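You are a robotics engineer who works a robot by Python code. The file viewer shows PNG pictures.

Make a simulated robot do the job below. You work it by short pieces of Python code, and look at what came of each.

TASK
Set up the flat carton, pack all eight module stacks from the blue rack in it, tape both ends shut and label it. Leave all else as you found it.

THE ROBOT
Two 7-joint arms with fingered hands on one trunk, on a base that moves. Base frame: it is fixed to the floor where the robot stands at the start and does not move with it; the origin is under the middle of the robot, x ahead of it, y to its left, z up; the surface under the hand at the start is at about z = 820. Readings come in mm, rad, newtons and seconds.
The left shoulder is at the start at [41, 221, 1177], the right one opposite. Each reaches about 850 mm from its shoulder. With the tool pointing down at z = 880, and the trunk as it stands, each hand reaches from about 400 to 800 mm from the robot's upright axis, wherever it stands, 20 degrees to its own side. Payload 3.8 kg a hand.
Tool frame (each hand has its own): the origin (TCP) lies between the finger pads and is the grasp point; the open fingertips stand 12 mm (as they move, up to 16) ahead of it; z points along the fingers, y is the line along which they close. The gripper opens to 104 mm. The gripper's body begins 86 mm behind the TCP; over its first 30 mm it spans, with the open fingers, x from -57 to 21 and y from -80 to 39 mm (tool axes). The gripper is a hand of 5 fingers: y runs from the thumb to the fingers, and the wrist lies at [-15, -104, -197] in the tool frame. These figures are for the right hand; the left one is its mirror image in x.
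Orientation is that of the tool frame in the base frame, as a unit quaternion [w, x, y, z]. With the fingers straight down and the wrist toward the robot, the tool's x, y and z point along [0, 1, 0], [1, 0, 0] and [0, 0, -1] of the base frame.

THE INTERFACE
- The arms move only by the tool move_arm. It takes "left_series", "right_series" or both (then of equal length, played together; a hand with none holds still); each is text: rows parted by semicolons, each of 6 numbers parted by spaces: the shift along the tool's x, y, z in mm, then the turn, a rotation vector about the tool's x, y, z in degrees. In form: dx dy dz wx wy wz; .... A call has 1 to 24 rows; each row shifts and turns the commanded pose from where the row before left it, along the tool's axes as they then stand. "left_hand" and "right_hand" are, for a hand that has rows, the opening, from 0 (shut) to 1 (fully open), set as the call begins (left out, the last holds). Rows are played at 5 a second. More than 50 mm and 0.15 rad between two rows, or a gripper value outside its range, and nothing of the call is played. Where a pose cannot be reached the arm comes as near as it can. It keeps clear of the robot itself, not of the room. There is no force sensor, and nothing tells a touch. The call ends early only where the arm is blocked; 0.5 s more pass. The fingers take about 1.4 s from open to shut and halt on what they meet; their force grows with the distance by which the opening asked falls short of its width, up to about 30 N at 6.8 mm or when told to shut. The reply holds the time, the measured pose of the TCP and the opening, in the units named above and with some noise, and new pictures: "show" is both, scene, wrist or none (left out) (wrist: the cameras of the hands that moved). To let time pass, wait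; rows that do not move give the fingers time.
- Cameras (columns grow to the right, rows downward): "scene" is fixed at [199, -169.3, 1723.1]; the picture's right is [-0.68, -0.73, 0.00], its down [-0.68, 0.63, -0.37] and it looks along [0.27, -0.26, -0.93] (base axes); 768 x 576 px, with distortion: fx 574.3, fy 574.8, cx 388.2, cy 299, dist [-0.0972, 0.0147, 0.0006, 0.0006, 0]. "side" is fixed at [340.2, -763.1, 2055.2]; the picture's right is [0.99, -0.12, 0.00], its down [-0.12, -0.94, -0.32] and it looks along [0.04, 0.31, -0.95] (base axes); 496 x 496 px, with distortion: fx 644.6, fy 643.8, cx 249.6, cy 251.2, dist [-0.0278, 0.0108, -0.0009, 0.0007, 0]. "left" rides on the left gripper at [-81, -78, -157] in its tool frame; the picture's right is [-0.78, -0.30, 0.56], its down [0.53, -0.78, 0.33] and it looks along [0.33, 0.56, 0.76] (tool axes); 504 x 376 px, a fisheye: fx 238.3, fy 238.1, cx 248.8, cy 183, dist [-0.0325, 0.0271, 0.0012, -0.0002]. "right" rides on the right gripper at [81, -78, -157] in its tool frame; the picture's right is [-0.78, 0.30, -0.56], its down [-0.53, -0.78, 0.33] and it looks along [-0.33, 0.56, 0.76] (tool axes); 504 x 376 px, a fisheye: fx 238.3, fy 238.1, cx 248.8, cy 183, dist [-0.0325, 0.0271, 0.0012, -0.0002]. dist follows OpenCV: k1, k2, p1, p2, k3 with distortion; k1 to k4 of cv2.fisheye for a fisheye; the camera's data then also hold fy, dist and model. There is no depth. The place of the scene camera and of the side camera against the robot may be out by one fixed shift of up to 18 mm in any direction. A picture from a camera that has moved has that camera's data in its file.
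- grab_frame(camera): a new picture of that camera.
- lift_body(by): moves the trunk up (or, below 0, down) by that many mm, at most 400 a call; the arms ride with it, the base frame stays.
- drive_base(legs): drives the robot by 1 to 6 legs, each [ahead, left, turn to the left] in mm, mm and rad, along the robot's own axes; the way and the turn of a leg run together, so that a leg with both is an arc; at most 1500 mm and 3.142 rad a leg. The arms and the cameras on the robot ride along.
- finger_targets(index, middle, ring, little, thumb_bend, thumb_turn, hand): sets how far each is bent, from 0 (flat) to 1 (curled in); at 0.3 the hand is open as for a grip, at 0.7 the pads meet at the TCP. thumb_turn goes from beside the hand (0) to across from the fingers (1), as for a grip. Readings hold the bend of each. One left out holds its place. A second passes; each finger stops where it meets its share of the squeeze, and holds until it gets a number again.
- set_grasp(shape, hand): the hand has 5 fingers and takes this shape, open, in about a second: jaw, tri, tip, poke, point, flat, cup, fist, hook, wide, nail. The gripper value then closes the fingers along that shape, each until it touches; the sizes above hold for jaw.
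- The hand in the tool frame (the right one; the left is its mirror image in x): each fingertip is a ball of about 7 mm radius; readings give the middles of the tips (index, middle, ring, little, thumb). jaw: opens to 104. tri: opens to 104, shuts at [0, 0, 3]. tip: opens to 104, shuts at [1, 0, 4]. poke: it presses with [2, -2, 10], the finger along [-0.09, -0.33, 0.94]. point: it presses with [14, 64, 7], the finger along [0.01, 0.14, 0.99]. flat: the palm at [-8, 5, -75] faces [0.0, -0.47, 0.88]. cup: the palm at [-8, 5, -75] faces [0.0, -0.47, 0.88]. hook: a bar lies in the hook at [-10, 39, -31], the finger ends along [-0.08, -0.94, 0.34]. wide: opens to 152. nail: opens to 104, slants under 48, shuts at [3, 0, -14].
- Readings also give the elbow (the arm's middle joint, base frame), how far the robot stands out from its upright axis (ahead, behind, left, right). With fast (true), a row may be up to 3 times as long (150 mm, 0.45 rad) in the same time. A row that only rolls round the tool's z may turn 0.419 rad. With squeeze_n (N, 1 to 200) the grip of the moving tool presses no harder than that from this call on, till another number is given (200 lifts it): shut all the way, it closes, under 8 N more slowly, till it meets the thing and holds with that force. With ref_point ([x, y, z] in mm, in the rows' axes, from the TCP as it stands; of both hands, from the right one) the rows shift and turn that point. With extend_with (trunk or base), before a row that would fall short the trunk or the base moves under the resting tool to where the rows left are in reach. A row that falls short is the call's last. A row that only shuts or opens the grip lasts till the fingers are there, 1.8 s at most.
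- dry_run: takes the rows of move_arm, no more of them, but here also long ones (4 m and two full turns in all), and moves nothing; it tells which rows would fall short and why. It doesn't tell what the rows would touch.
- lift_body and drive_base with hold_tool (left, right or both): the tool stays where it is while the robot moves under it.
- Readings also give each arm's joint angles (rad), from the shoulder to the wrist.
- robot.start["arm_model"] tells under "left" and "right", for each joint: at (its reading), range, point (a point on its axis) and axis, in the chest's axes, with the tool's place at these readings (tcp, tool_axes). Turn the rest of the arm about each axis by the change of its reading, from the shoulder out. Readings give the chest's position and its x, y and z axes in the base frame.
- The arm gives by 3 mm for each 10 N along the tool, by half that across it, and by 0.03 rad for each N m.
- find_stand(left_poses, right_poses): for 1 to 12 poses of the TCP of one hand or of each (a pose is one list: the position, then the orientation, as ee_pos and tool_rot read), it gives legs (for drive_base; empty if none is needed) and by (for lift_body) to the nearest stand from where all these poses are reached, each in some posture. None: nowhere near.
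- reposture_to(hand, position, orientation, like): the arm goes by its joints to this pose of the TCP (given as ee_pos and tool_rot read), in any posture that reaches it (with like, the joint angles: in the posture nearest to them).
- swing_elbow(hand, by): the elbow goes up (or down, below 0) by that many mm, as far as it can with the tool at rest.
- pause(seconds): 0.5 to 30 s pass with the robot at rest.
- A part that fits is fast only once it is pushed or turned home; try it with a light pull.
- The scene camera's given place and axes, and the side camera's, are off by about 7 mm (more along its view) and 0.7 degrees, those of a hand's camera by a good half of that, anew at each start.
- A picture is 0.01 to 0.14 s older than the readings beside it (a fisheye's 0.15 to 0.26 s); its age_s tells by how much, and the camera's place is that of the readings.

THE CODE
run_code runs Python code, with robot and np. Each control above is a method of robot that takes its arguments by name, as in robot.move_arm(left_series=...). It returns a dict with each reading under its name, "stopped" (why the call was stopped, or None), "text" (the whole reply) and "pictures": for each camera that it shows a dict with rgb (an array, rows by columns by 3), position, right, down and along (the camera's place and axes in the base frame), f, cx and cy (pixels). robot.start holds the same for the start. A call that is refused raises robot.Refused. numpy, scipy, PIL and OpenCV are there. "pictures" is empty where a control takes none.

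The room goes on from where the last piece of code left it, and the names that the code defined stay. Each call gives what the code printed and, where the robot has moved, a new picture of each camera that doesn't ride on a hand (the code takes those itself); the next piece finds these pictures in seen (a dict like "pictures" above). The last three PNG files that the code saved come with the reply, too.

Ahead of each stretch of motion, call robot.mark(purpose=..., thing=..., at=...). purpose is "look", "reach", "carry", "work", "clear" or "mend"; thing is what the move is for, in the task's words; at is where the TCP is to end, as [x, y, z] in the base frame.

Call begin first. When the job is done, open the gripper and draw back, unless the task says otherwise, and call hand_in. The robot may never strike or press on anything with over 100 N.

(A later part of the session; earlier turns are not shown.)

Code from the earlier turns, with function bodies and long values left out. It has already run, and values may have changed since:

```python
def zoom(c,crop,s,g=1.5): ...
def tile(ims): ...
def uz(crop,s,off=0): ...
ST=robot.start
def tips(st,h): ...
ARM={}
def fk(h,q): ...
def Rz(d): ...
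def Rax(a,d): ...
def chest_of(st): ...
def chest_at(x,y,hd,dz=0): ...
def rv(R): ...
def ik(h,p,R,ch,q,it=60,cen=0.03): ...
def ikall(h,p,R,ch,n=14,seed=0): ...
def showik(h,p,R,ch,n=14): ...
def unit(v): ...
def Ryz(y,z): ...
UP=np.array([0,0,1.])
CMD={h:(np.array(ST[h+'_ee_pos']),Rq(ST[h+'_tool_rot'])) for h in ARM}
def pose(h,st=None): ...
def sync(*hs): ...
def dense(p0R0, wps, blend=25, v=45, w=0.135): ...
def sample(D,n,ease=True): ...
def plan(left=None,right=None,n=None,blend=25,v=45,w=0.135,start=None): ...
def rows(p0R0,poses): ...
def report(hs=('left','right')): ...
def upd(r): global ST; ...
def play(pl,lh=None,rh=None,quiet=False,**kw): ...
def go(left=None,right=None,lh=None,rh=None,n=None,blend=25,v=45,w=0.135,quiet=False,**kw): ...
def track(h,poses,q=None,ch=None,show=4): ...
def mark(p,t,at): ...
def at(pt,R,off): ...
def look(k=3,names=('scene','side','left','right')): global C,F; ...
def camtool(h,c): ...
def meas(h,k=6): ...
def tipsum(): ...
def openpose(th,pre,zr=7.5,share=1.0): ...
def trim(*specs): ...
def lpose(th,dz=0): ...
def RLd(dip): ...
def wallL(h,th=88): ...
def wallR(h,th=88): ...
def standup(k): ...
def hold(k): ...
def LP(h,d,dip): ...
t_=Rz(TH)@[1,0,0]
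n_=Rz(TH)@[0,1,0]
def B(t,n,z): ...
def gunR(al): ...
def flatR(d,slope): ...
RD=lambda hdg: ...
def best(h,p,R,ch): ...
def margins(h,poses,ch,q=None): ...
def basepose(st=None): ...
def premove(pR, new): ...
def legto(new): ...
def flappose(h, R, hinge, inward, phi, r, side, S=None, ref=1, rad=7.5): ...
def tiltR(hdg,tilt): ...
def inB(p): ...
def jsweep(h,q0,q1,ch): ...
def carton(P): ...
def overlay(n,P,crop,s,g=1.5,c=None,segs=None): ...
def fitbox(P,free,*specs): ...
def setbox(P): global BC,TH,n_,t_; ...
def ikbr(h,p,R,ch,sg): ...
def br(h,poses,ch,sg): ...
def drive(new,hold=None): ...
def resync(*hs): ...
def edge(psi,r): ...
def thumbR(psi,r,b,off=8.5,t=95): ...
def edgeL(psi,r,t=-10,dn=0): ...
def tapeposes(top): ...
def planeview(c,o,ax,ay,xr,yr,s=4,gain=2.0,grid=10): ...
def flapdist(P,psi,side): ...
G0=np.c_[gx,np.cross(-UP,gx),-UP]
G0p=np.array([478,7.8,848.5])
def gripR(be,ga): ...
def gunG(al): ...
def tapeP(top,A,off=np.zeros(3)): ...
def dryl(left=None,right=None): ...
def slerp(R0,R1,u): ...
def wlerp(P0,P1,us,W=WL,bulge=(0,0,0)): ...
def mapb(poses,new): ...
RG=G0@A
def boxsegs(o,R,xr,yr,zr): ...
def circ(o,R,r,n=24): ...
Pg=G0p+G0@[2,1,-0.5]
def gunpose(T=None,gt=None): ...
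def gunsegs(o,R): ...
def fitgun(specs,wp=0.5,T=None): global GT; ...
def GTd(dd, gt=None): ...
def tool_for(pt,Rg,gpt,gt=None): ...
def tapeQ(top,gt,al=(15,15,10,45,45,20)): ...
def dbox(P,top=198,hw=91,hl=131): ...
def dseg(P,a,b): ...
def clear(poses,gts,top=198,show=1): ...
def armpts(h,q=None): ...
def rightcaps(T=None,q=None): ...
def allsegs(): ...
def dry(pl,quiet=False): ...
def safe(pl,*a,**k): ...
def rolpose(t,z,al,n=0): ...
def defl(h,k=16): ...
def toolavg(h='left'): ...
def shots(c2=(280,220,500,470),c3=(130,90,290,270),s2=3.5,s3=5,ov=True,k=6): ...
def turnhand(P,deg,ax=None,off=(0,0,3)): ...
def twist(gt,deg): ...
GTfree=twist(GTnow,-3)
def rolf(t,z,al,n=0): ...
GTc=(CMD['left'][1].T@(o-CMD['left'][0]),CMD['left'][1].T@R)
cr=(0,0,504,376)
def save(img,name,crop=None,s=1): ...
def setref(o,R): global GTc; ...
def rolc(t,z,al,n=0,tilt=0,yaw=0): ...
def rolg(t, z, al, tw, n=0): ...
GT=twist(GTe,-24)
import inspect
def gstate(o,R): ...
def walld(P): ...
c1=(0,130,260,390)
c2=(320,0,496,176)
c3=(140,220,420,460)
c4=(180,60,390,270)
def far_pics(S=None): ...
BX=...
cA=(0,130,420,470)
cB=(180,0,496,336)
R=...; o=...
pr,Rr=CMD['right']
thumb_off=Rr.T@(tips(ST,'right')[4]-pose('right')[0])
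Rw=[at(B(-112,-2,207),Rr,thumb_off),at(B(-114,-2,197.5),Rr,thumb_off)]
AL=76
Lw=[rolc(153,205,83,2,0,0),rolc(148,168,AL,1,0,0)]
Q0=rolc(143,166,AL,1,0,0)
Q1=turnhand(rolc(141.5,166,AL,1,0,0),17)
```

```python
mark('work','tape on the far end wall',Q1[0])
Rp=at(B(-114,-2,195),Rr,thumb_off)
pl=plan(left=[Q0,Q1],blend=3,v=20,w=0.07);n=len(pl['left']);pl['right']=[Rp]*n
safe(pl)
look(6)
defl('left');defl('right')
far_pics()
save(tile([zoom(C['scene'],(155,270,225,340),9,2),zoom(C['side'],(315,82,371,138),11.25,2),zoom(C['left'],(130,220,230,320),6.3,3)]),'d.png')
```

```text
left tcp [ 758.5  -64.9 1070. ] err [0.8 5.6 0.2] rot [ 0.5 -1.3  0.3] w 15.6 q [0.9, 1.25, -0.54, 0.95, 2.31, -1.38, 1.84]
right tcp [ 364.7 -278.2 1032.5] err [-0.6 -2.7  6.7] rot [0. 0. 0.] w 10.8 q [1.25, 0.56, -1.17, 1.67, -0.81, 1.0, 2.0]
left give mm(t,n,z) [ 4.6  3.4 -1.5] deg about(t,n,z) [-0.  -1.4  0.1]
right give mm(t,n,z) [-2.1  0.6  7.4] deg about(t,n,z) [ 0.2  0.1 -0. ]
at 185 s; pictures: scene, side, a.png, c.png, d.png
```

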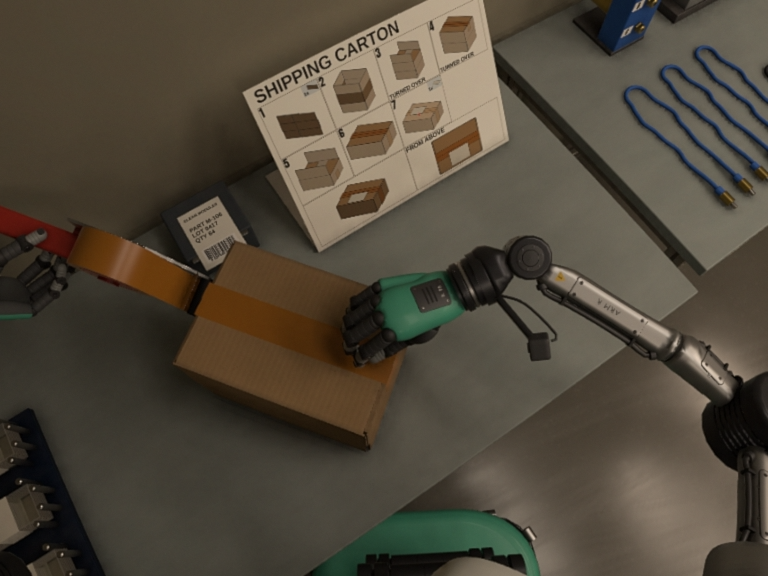

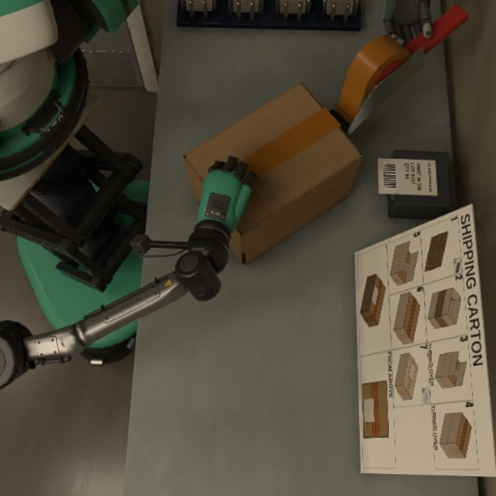

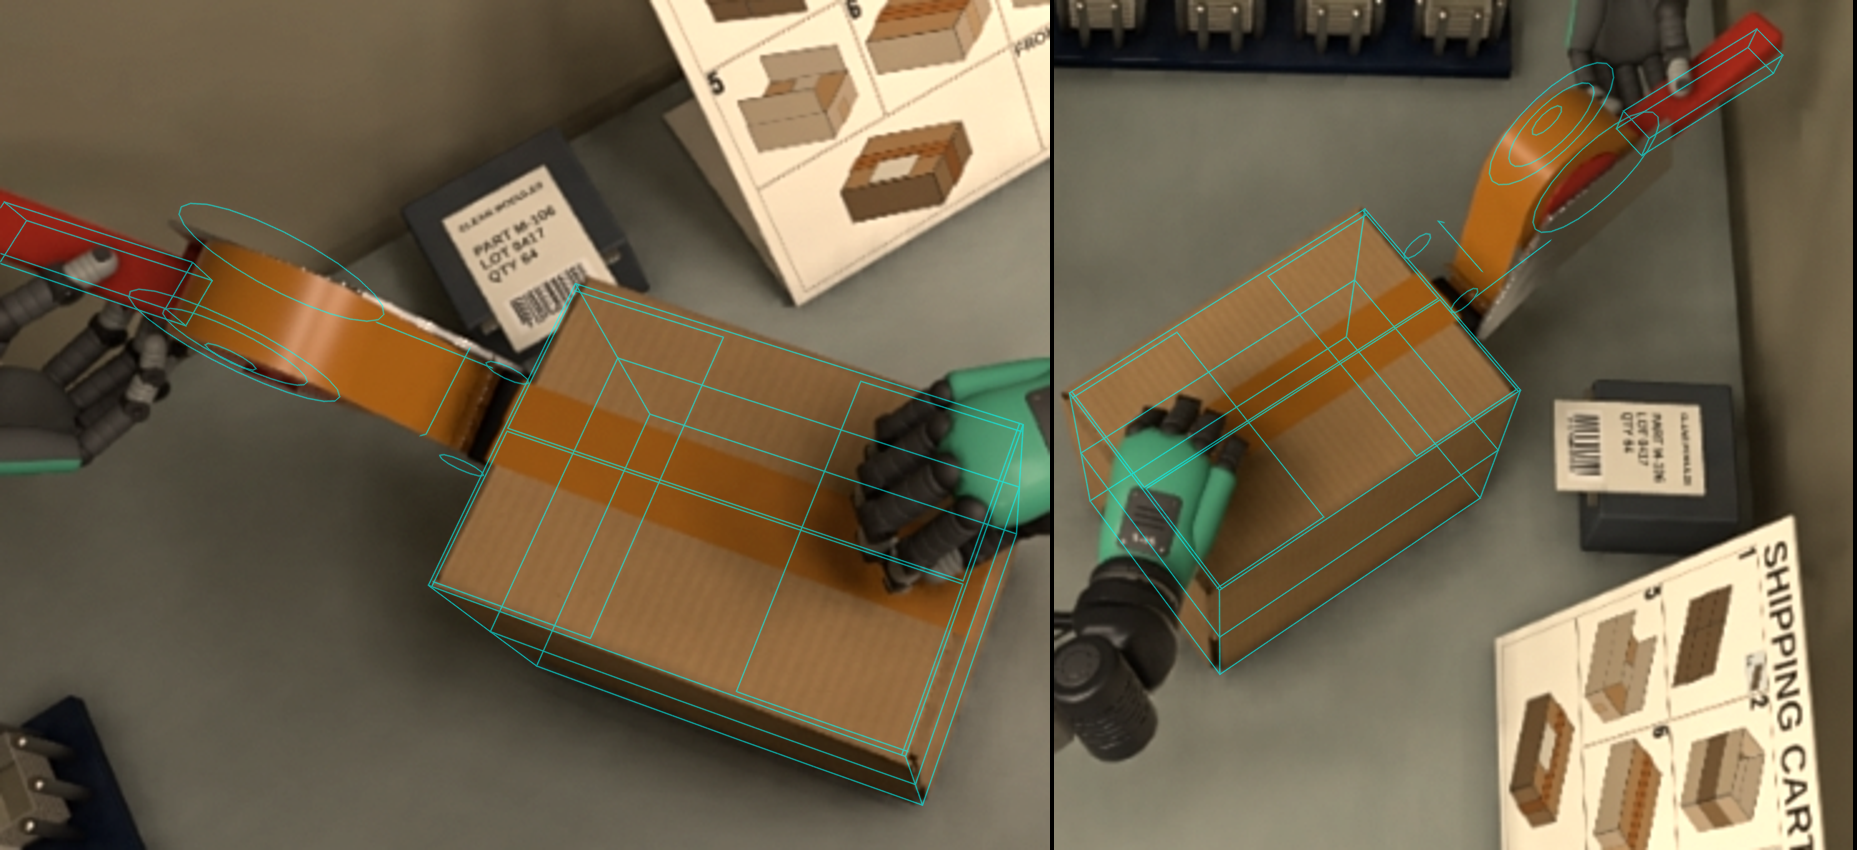

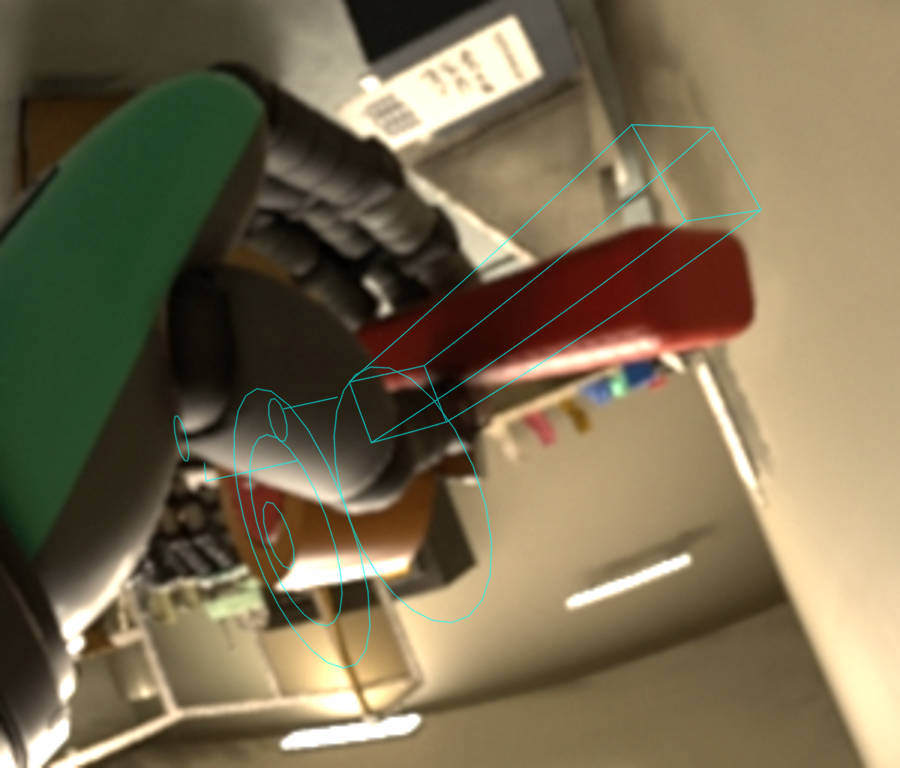

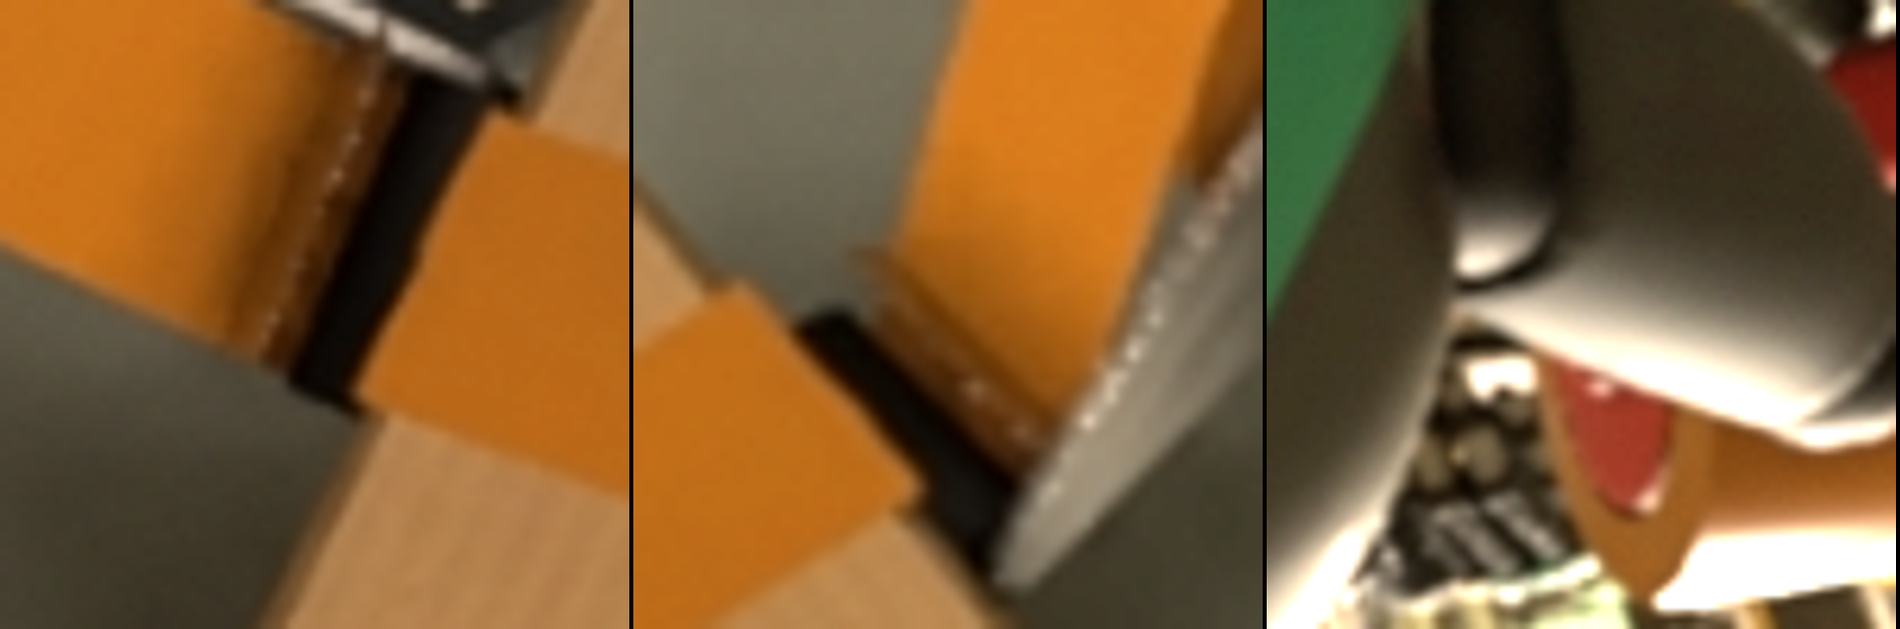

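```python
GTfree3=GT;GTc_free3=GTc
GT=twist(GT,-17)
sc=uz((155,270,225,340),9);sd=uz((315,82,371,138),11.25,633)
o,R=fitgun([('scene',sc,{'bl':(262,358),'blb':(384,36)}),('scene',uz(cA,2.5),{'knob':(262,375)}),
 ('side',sd,{'bl':(862,270),'blb':(1040,450),'rolb':(1012,545)}),('side',uz(cB,2.53,1054),{'tail':(1768,28)}),
 ('left',uz((100,120,400,376),3),{'knob':(262,488),'tail':(700,282)})],0.2,T=toolavg())
gstate(o,R);print('tool in gun',np.degrees(rv(GT[1].T@GTfree[1])),ST['left_bend'])
far_pics(gunsegs(o,R))
```

```text
shift [ 0.9 -3.2 -1.3] rot(gun axes) [ 2.8 -3.2 -4.2] resid [2.9 1.9 3.4 6.2 3.  3.4 3.3 3.6 3.6]
tips in gun [[2.2, 18.8, 4.6], [17.0, 18.9, -1.1], [29.6, 21.3, -12.4], [35.5, 9.6, -30.4], [1.1, -12.2, -2.2]]
rol [140.4  -8.  177.2] ends [139.2  18.4 175.5] [141.6 -34.9 178.8] alpha 78.9 gx [np.float64(-0.98), np.float64(-0.06), np.float64(-0.19)] gz [np.float64(0.04), np.float64(-1.0), np.float64(0.06)] pinch [339.   4. 256.]
tool in gun [  3.9  13.4 -26.6] [0.67, 0.62, 0.6, 0.68, 0.62, 1.0]
at 185 s; pictures: b.png, a.png, c.png
```

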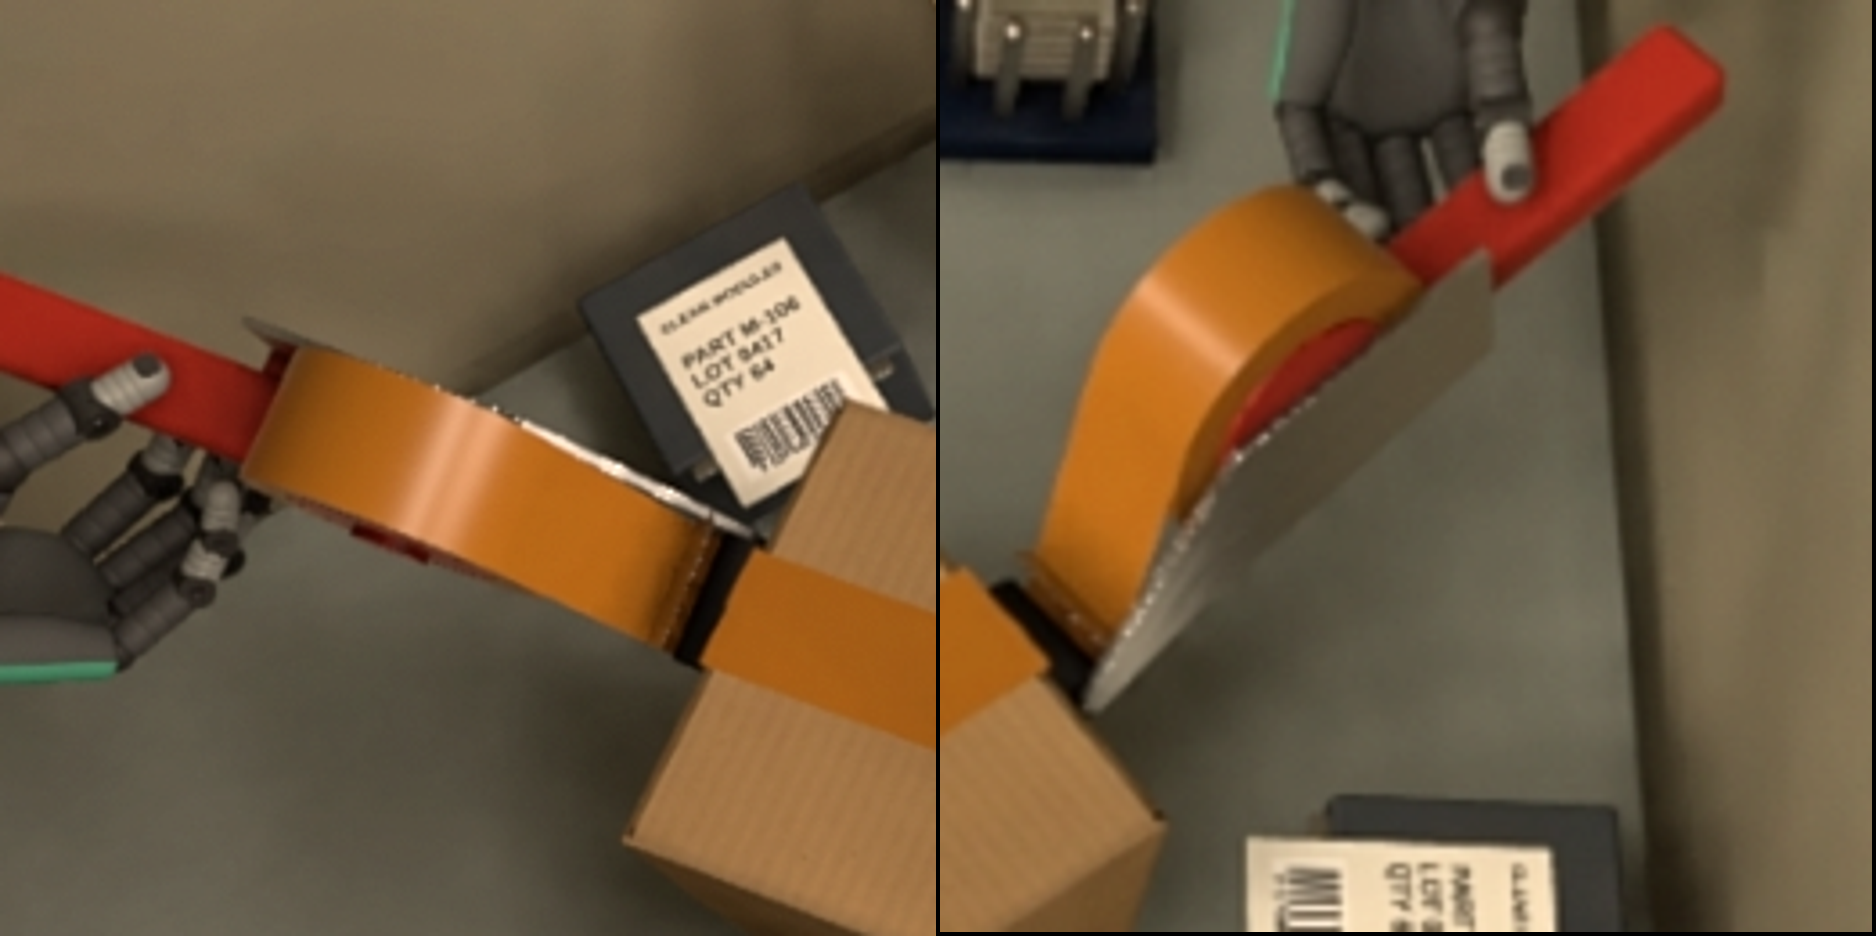

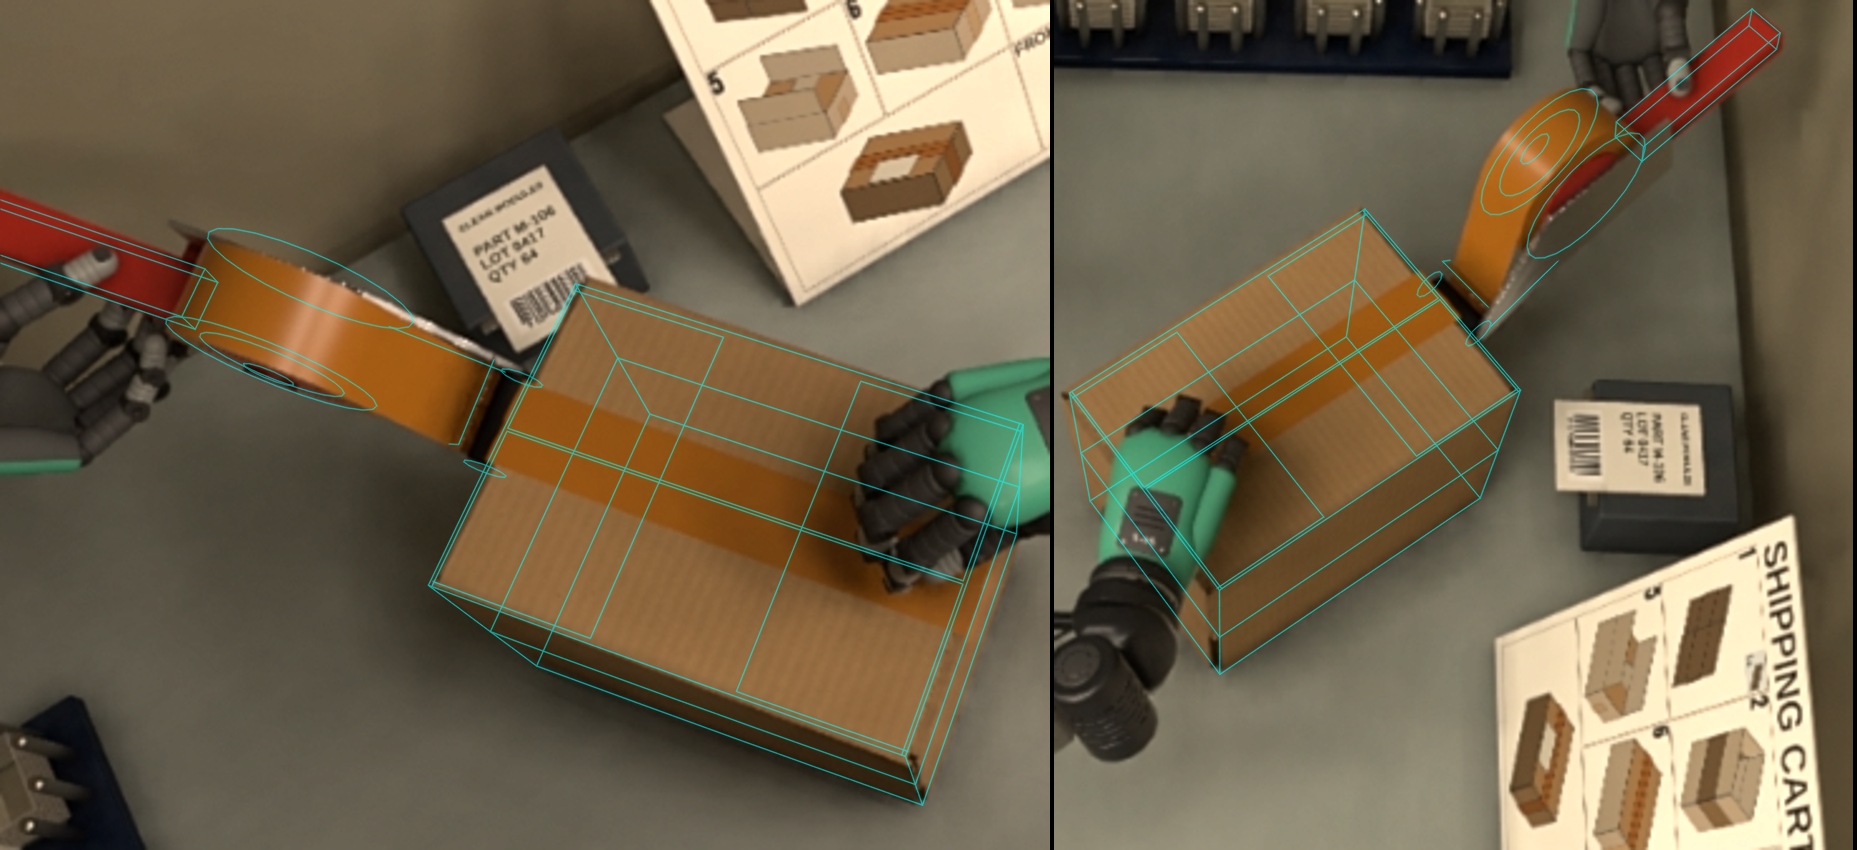

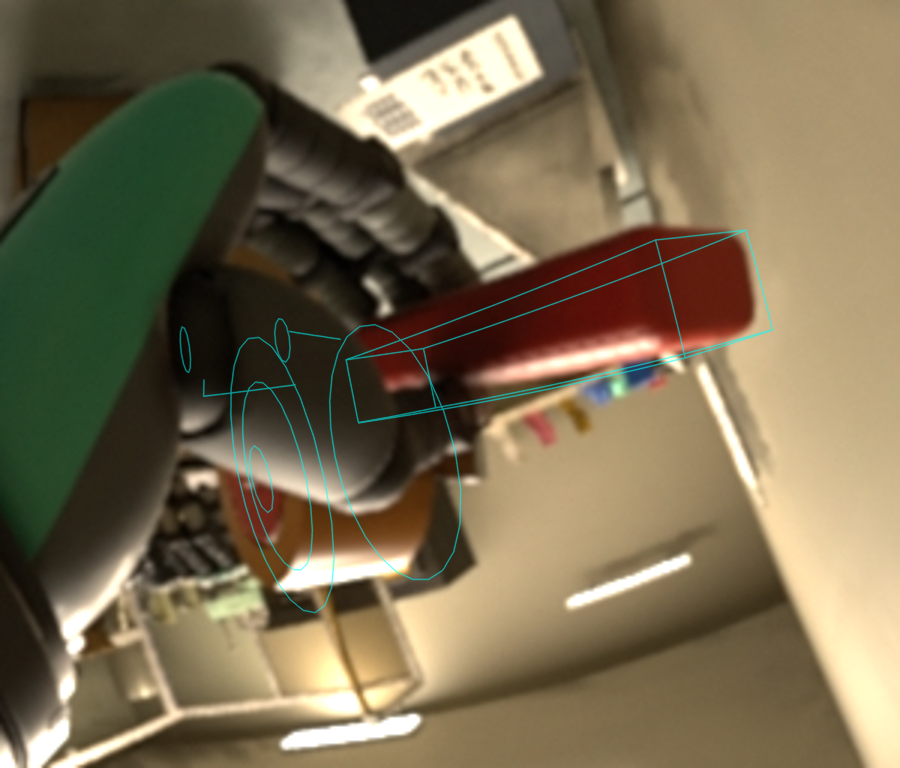

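```python
setref(o,R);GTwall=GT;GTc_wall=GTc
p,Rm=CMD['left'];Q2=(p-UP*38+n_*5-t_*0.5,Rm)
safe(plan(left=[Q2],v=12))
look(6)
defl('left');defl('right')
far_pics()
save(tile([zoom(C['scene'],(155,270,225,340),9,2),zoom(C['side'],(315,82,371,138),11.25,2)]),'d.png')
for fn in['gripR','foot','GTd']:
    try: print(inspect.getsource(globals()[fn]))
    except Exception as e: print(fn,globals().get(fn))
for w in['W1','W2','W3','W4']:
    print(w,globals()[w][0],globals()[w][1].round(2).tolist())
print(G0p,G0.round(2).tolist(),Pg,RG.round(2).tolist())
```

```text
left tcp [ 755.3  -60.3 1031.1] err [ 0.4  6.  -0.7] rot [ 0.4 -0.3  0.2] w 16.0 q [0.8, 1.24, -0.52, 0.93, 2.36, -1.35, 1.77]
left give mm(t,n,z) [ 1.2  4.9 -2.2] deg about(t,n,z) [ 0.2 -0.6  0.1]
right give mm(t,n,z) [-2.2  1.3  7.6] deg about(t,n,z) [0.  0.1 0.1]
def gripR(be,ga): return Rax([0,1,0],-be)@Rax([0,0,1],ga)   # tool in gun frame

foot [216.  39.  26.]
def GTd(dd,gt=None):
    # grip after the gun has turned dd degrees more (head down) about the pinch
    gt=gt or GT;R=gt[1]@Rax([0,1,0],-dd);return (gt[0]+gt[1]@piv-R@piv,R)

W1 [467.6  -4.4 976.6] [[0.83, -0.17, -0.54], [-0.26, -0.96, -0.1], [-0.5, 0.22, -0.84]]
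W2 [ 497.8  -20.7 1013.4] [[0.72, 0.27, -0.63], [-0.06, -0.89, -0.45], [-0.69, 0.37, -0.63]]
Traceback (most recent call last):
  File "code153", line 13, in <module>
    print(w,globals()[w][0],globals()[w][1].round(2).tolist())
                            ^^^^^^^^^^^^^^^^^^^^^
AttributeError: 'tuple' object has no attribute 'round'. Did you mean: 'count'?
at 187 s; pictures: scene, side, a.png, c.png, d.png
```

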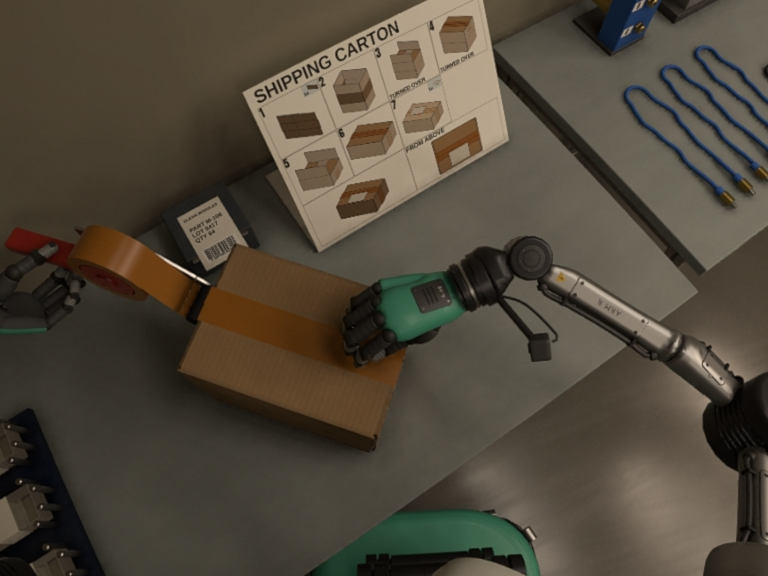

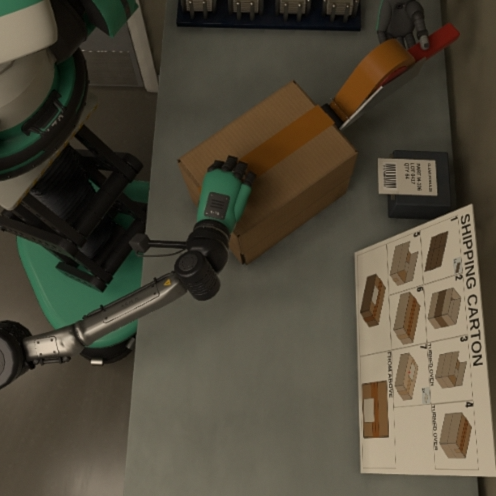

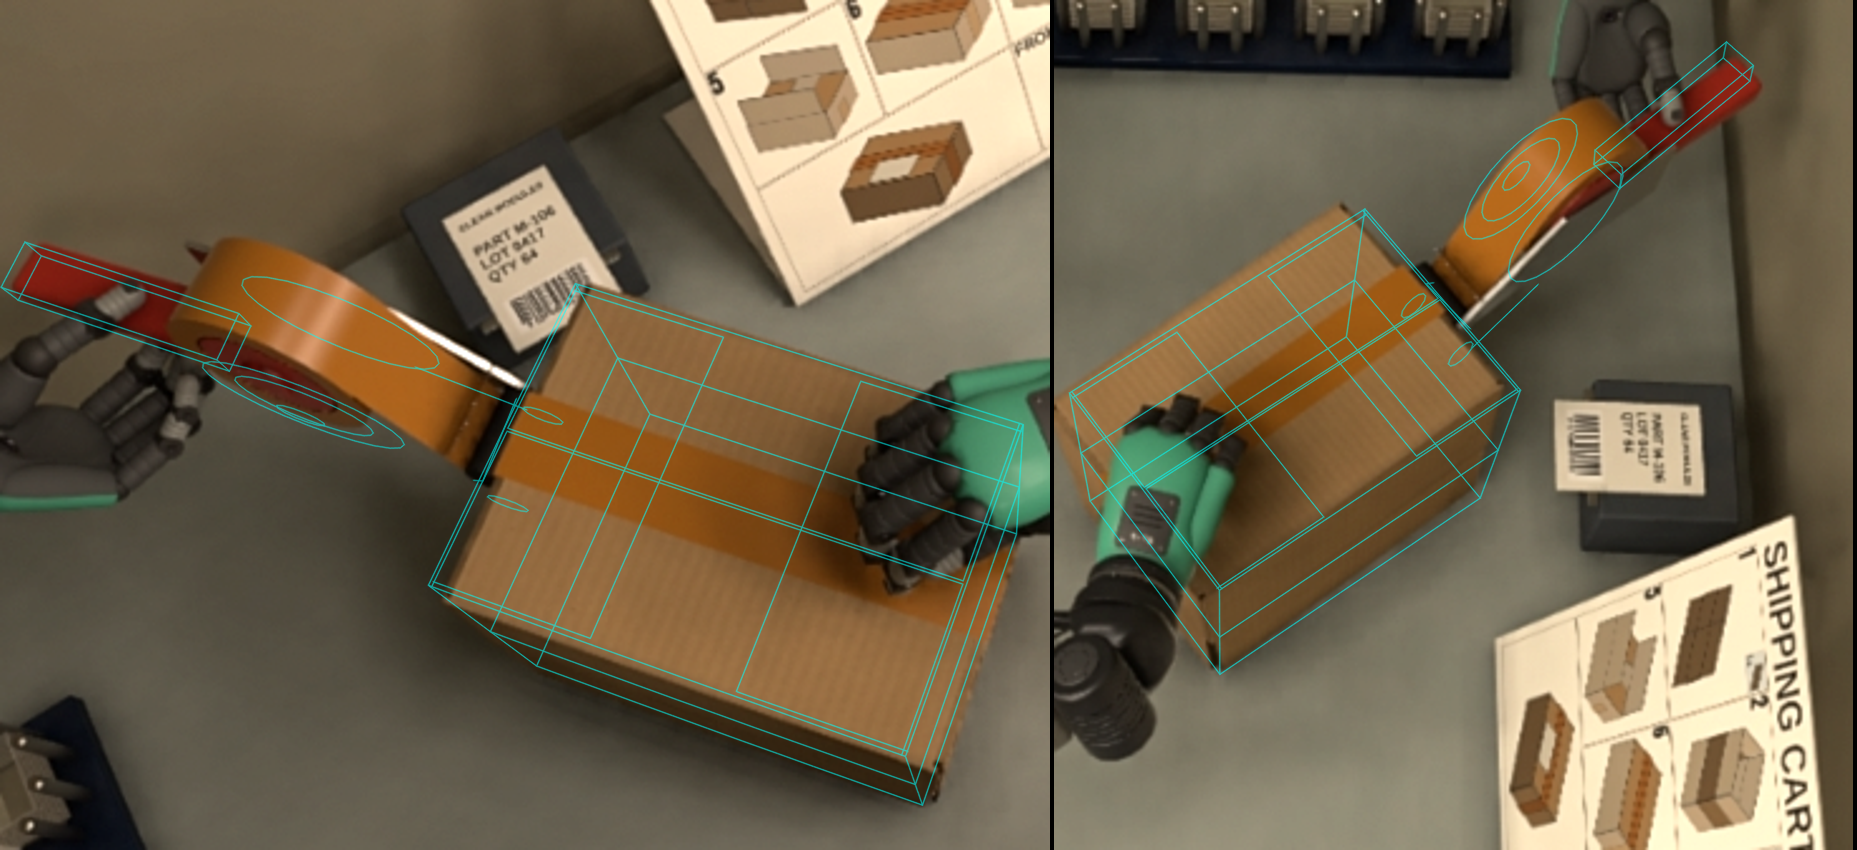

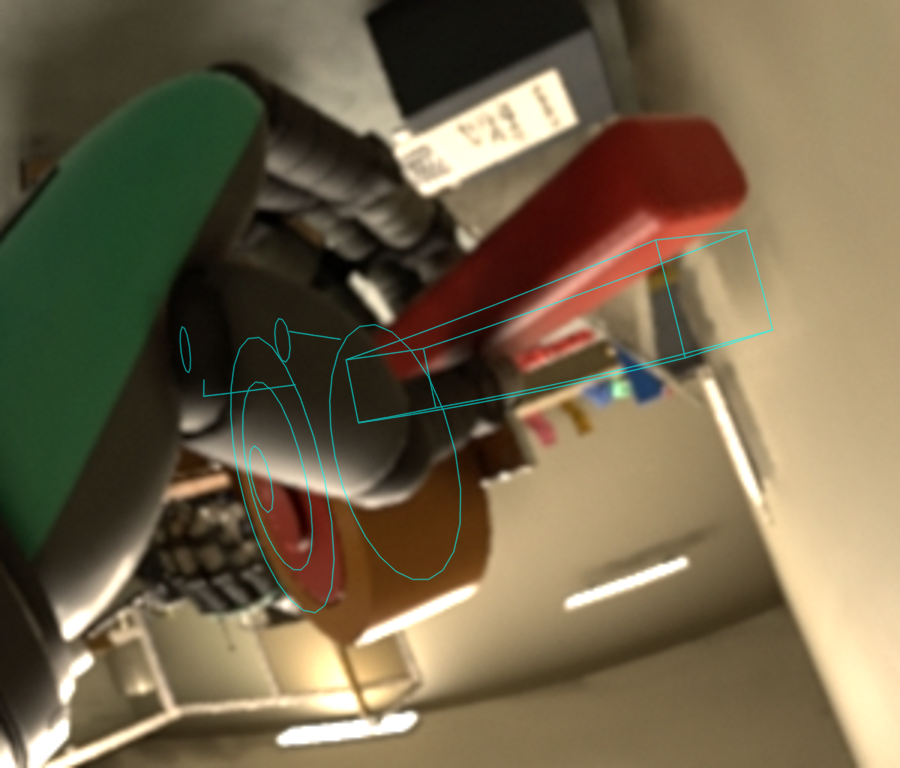

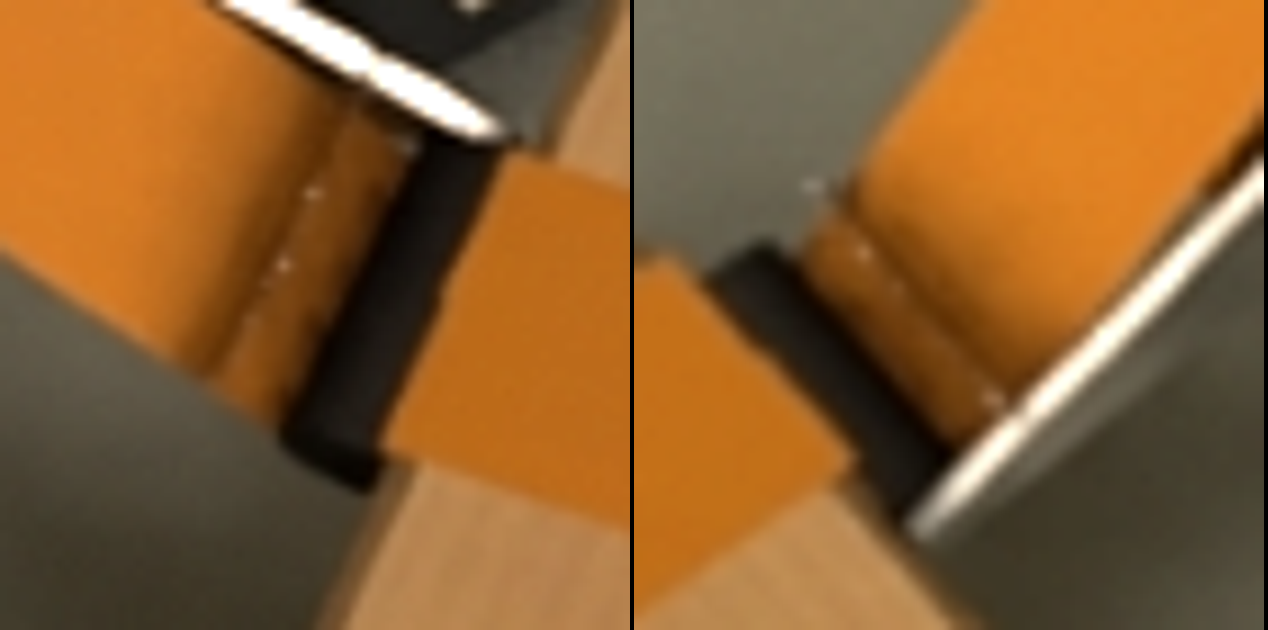

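```python
save(tile([zoom(C['scene'],c3,3.4,1.7),zoom(C['side'],(170,60,380,270),3.9,1.7)]),'c.png')
save(zoom(C['right'],cr,3.5,1.8),'a.png')
GT=GTfree3
sc=uz((155,270,225,340),9);sd=uz((315,82,371,138),11.25,633)
o,R=fitgun([('scene',sc,{'bl':(214,376),'blb':(358,108),'rol':(330,462)}),('scene',uz(cA,2.5),{'knob':(262,385)}),
 ('side',sd,{'bl':(815,186),'blb':(1008,415),'rolb':(935,520)}),('side',uz(cB,2.53,1054),{'tail':(1748,75)}),
 ('left',uz((100,120,400,376),3),{'knob':(296,535),'tail':(682,166)})],0.2,T=toolavg())
gstate(o,R);print('tool in gun',np.degrees(rv(GT[1].T@GTfree[1])),ST['left_bend'])
S=gunsegs(o,R)
save(tile([overlay('scene',None,c1,3.6,1.6,segs=S),overlay('side',None,c2,5.3,1.6,segs=S)]),'b.png')
```

```text
shift [-6.5 -0.7  0.1] rot(gun axes) [-3.6 -2.4  0.4] resid [1.1 3.1 3.6 0.9 1.3 1.8 1.9 4.7 1.4 6.8]
tips in gun [[6.3, 19.1, 8.0], [18.2, 18.7, -0.2], [31.0, 18.9, -13.0], [39.0, 17.8, -29.1], [0.3, -12.4, 0.5]]
rol [133.1   4.  182.7] ends [132.   30.4 184.5] [134.3 -22.9 180.8] alpha 91.9 gx [np.float64(-1.0), np.float64(-0.05), np.float64(0.03)] gz [np.float64(0.04), np.float64(-1.0), np.float64(-0.07)] pinch [345.   9. 214.]
tool in gun [  9.5  14.6 -13.5] [0.63, 0.64, 0.66, 0.68, 0.62, 0.98]
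at 187 s; pictures: c.png, a.png, b.png
```

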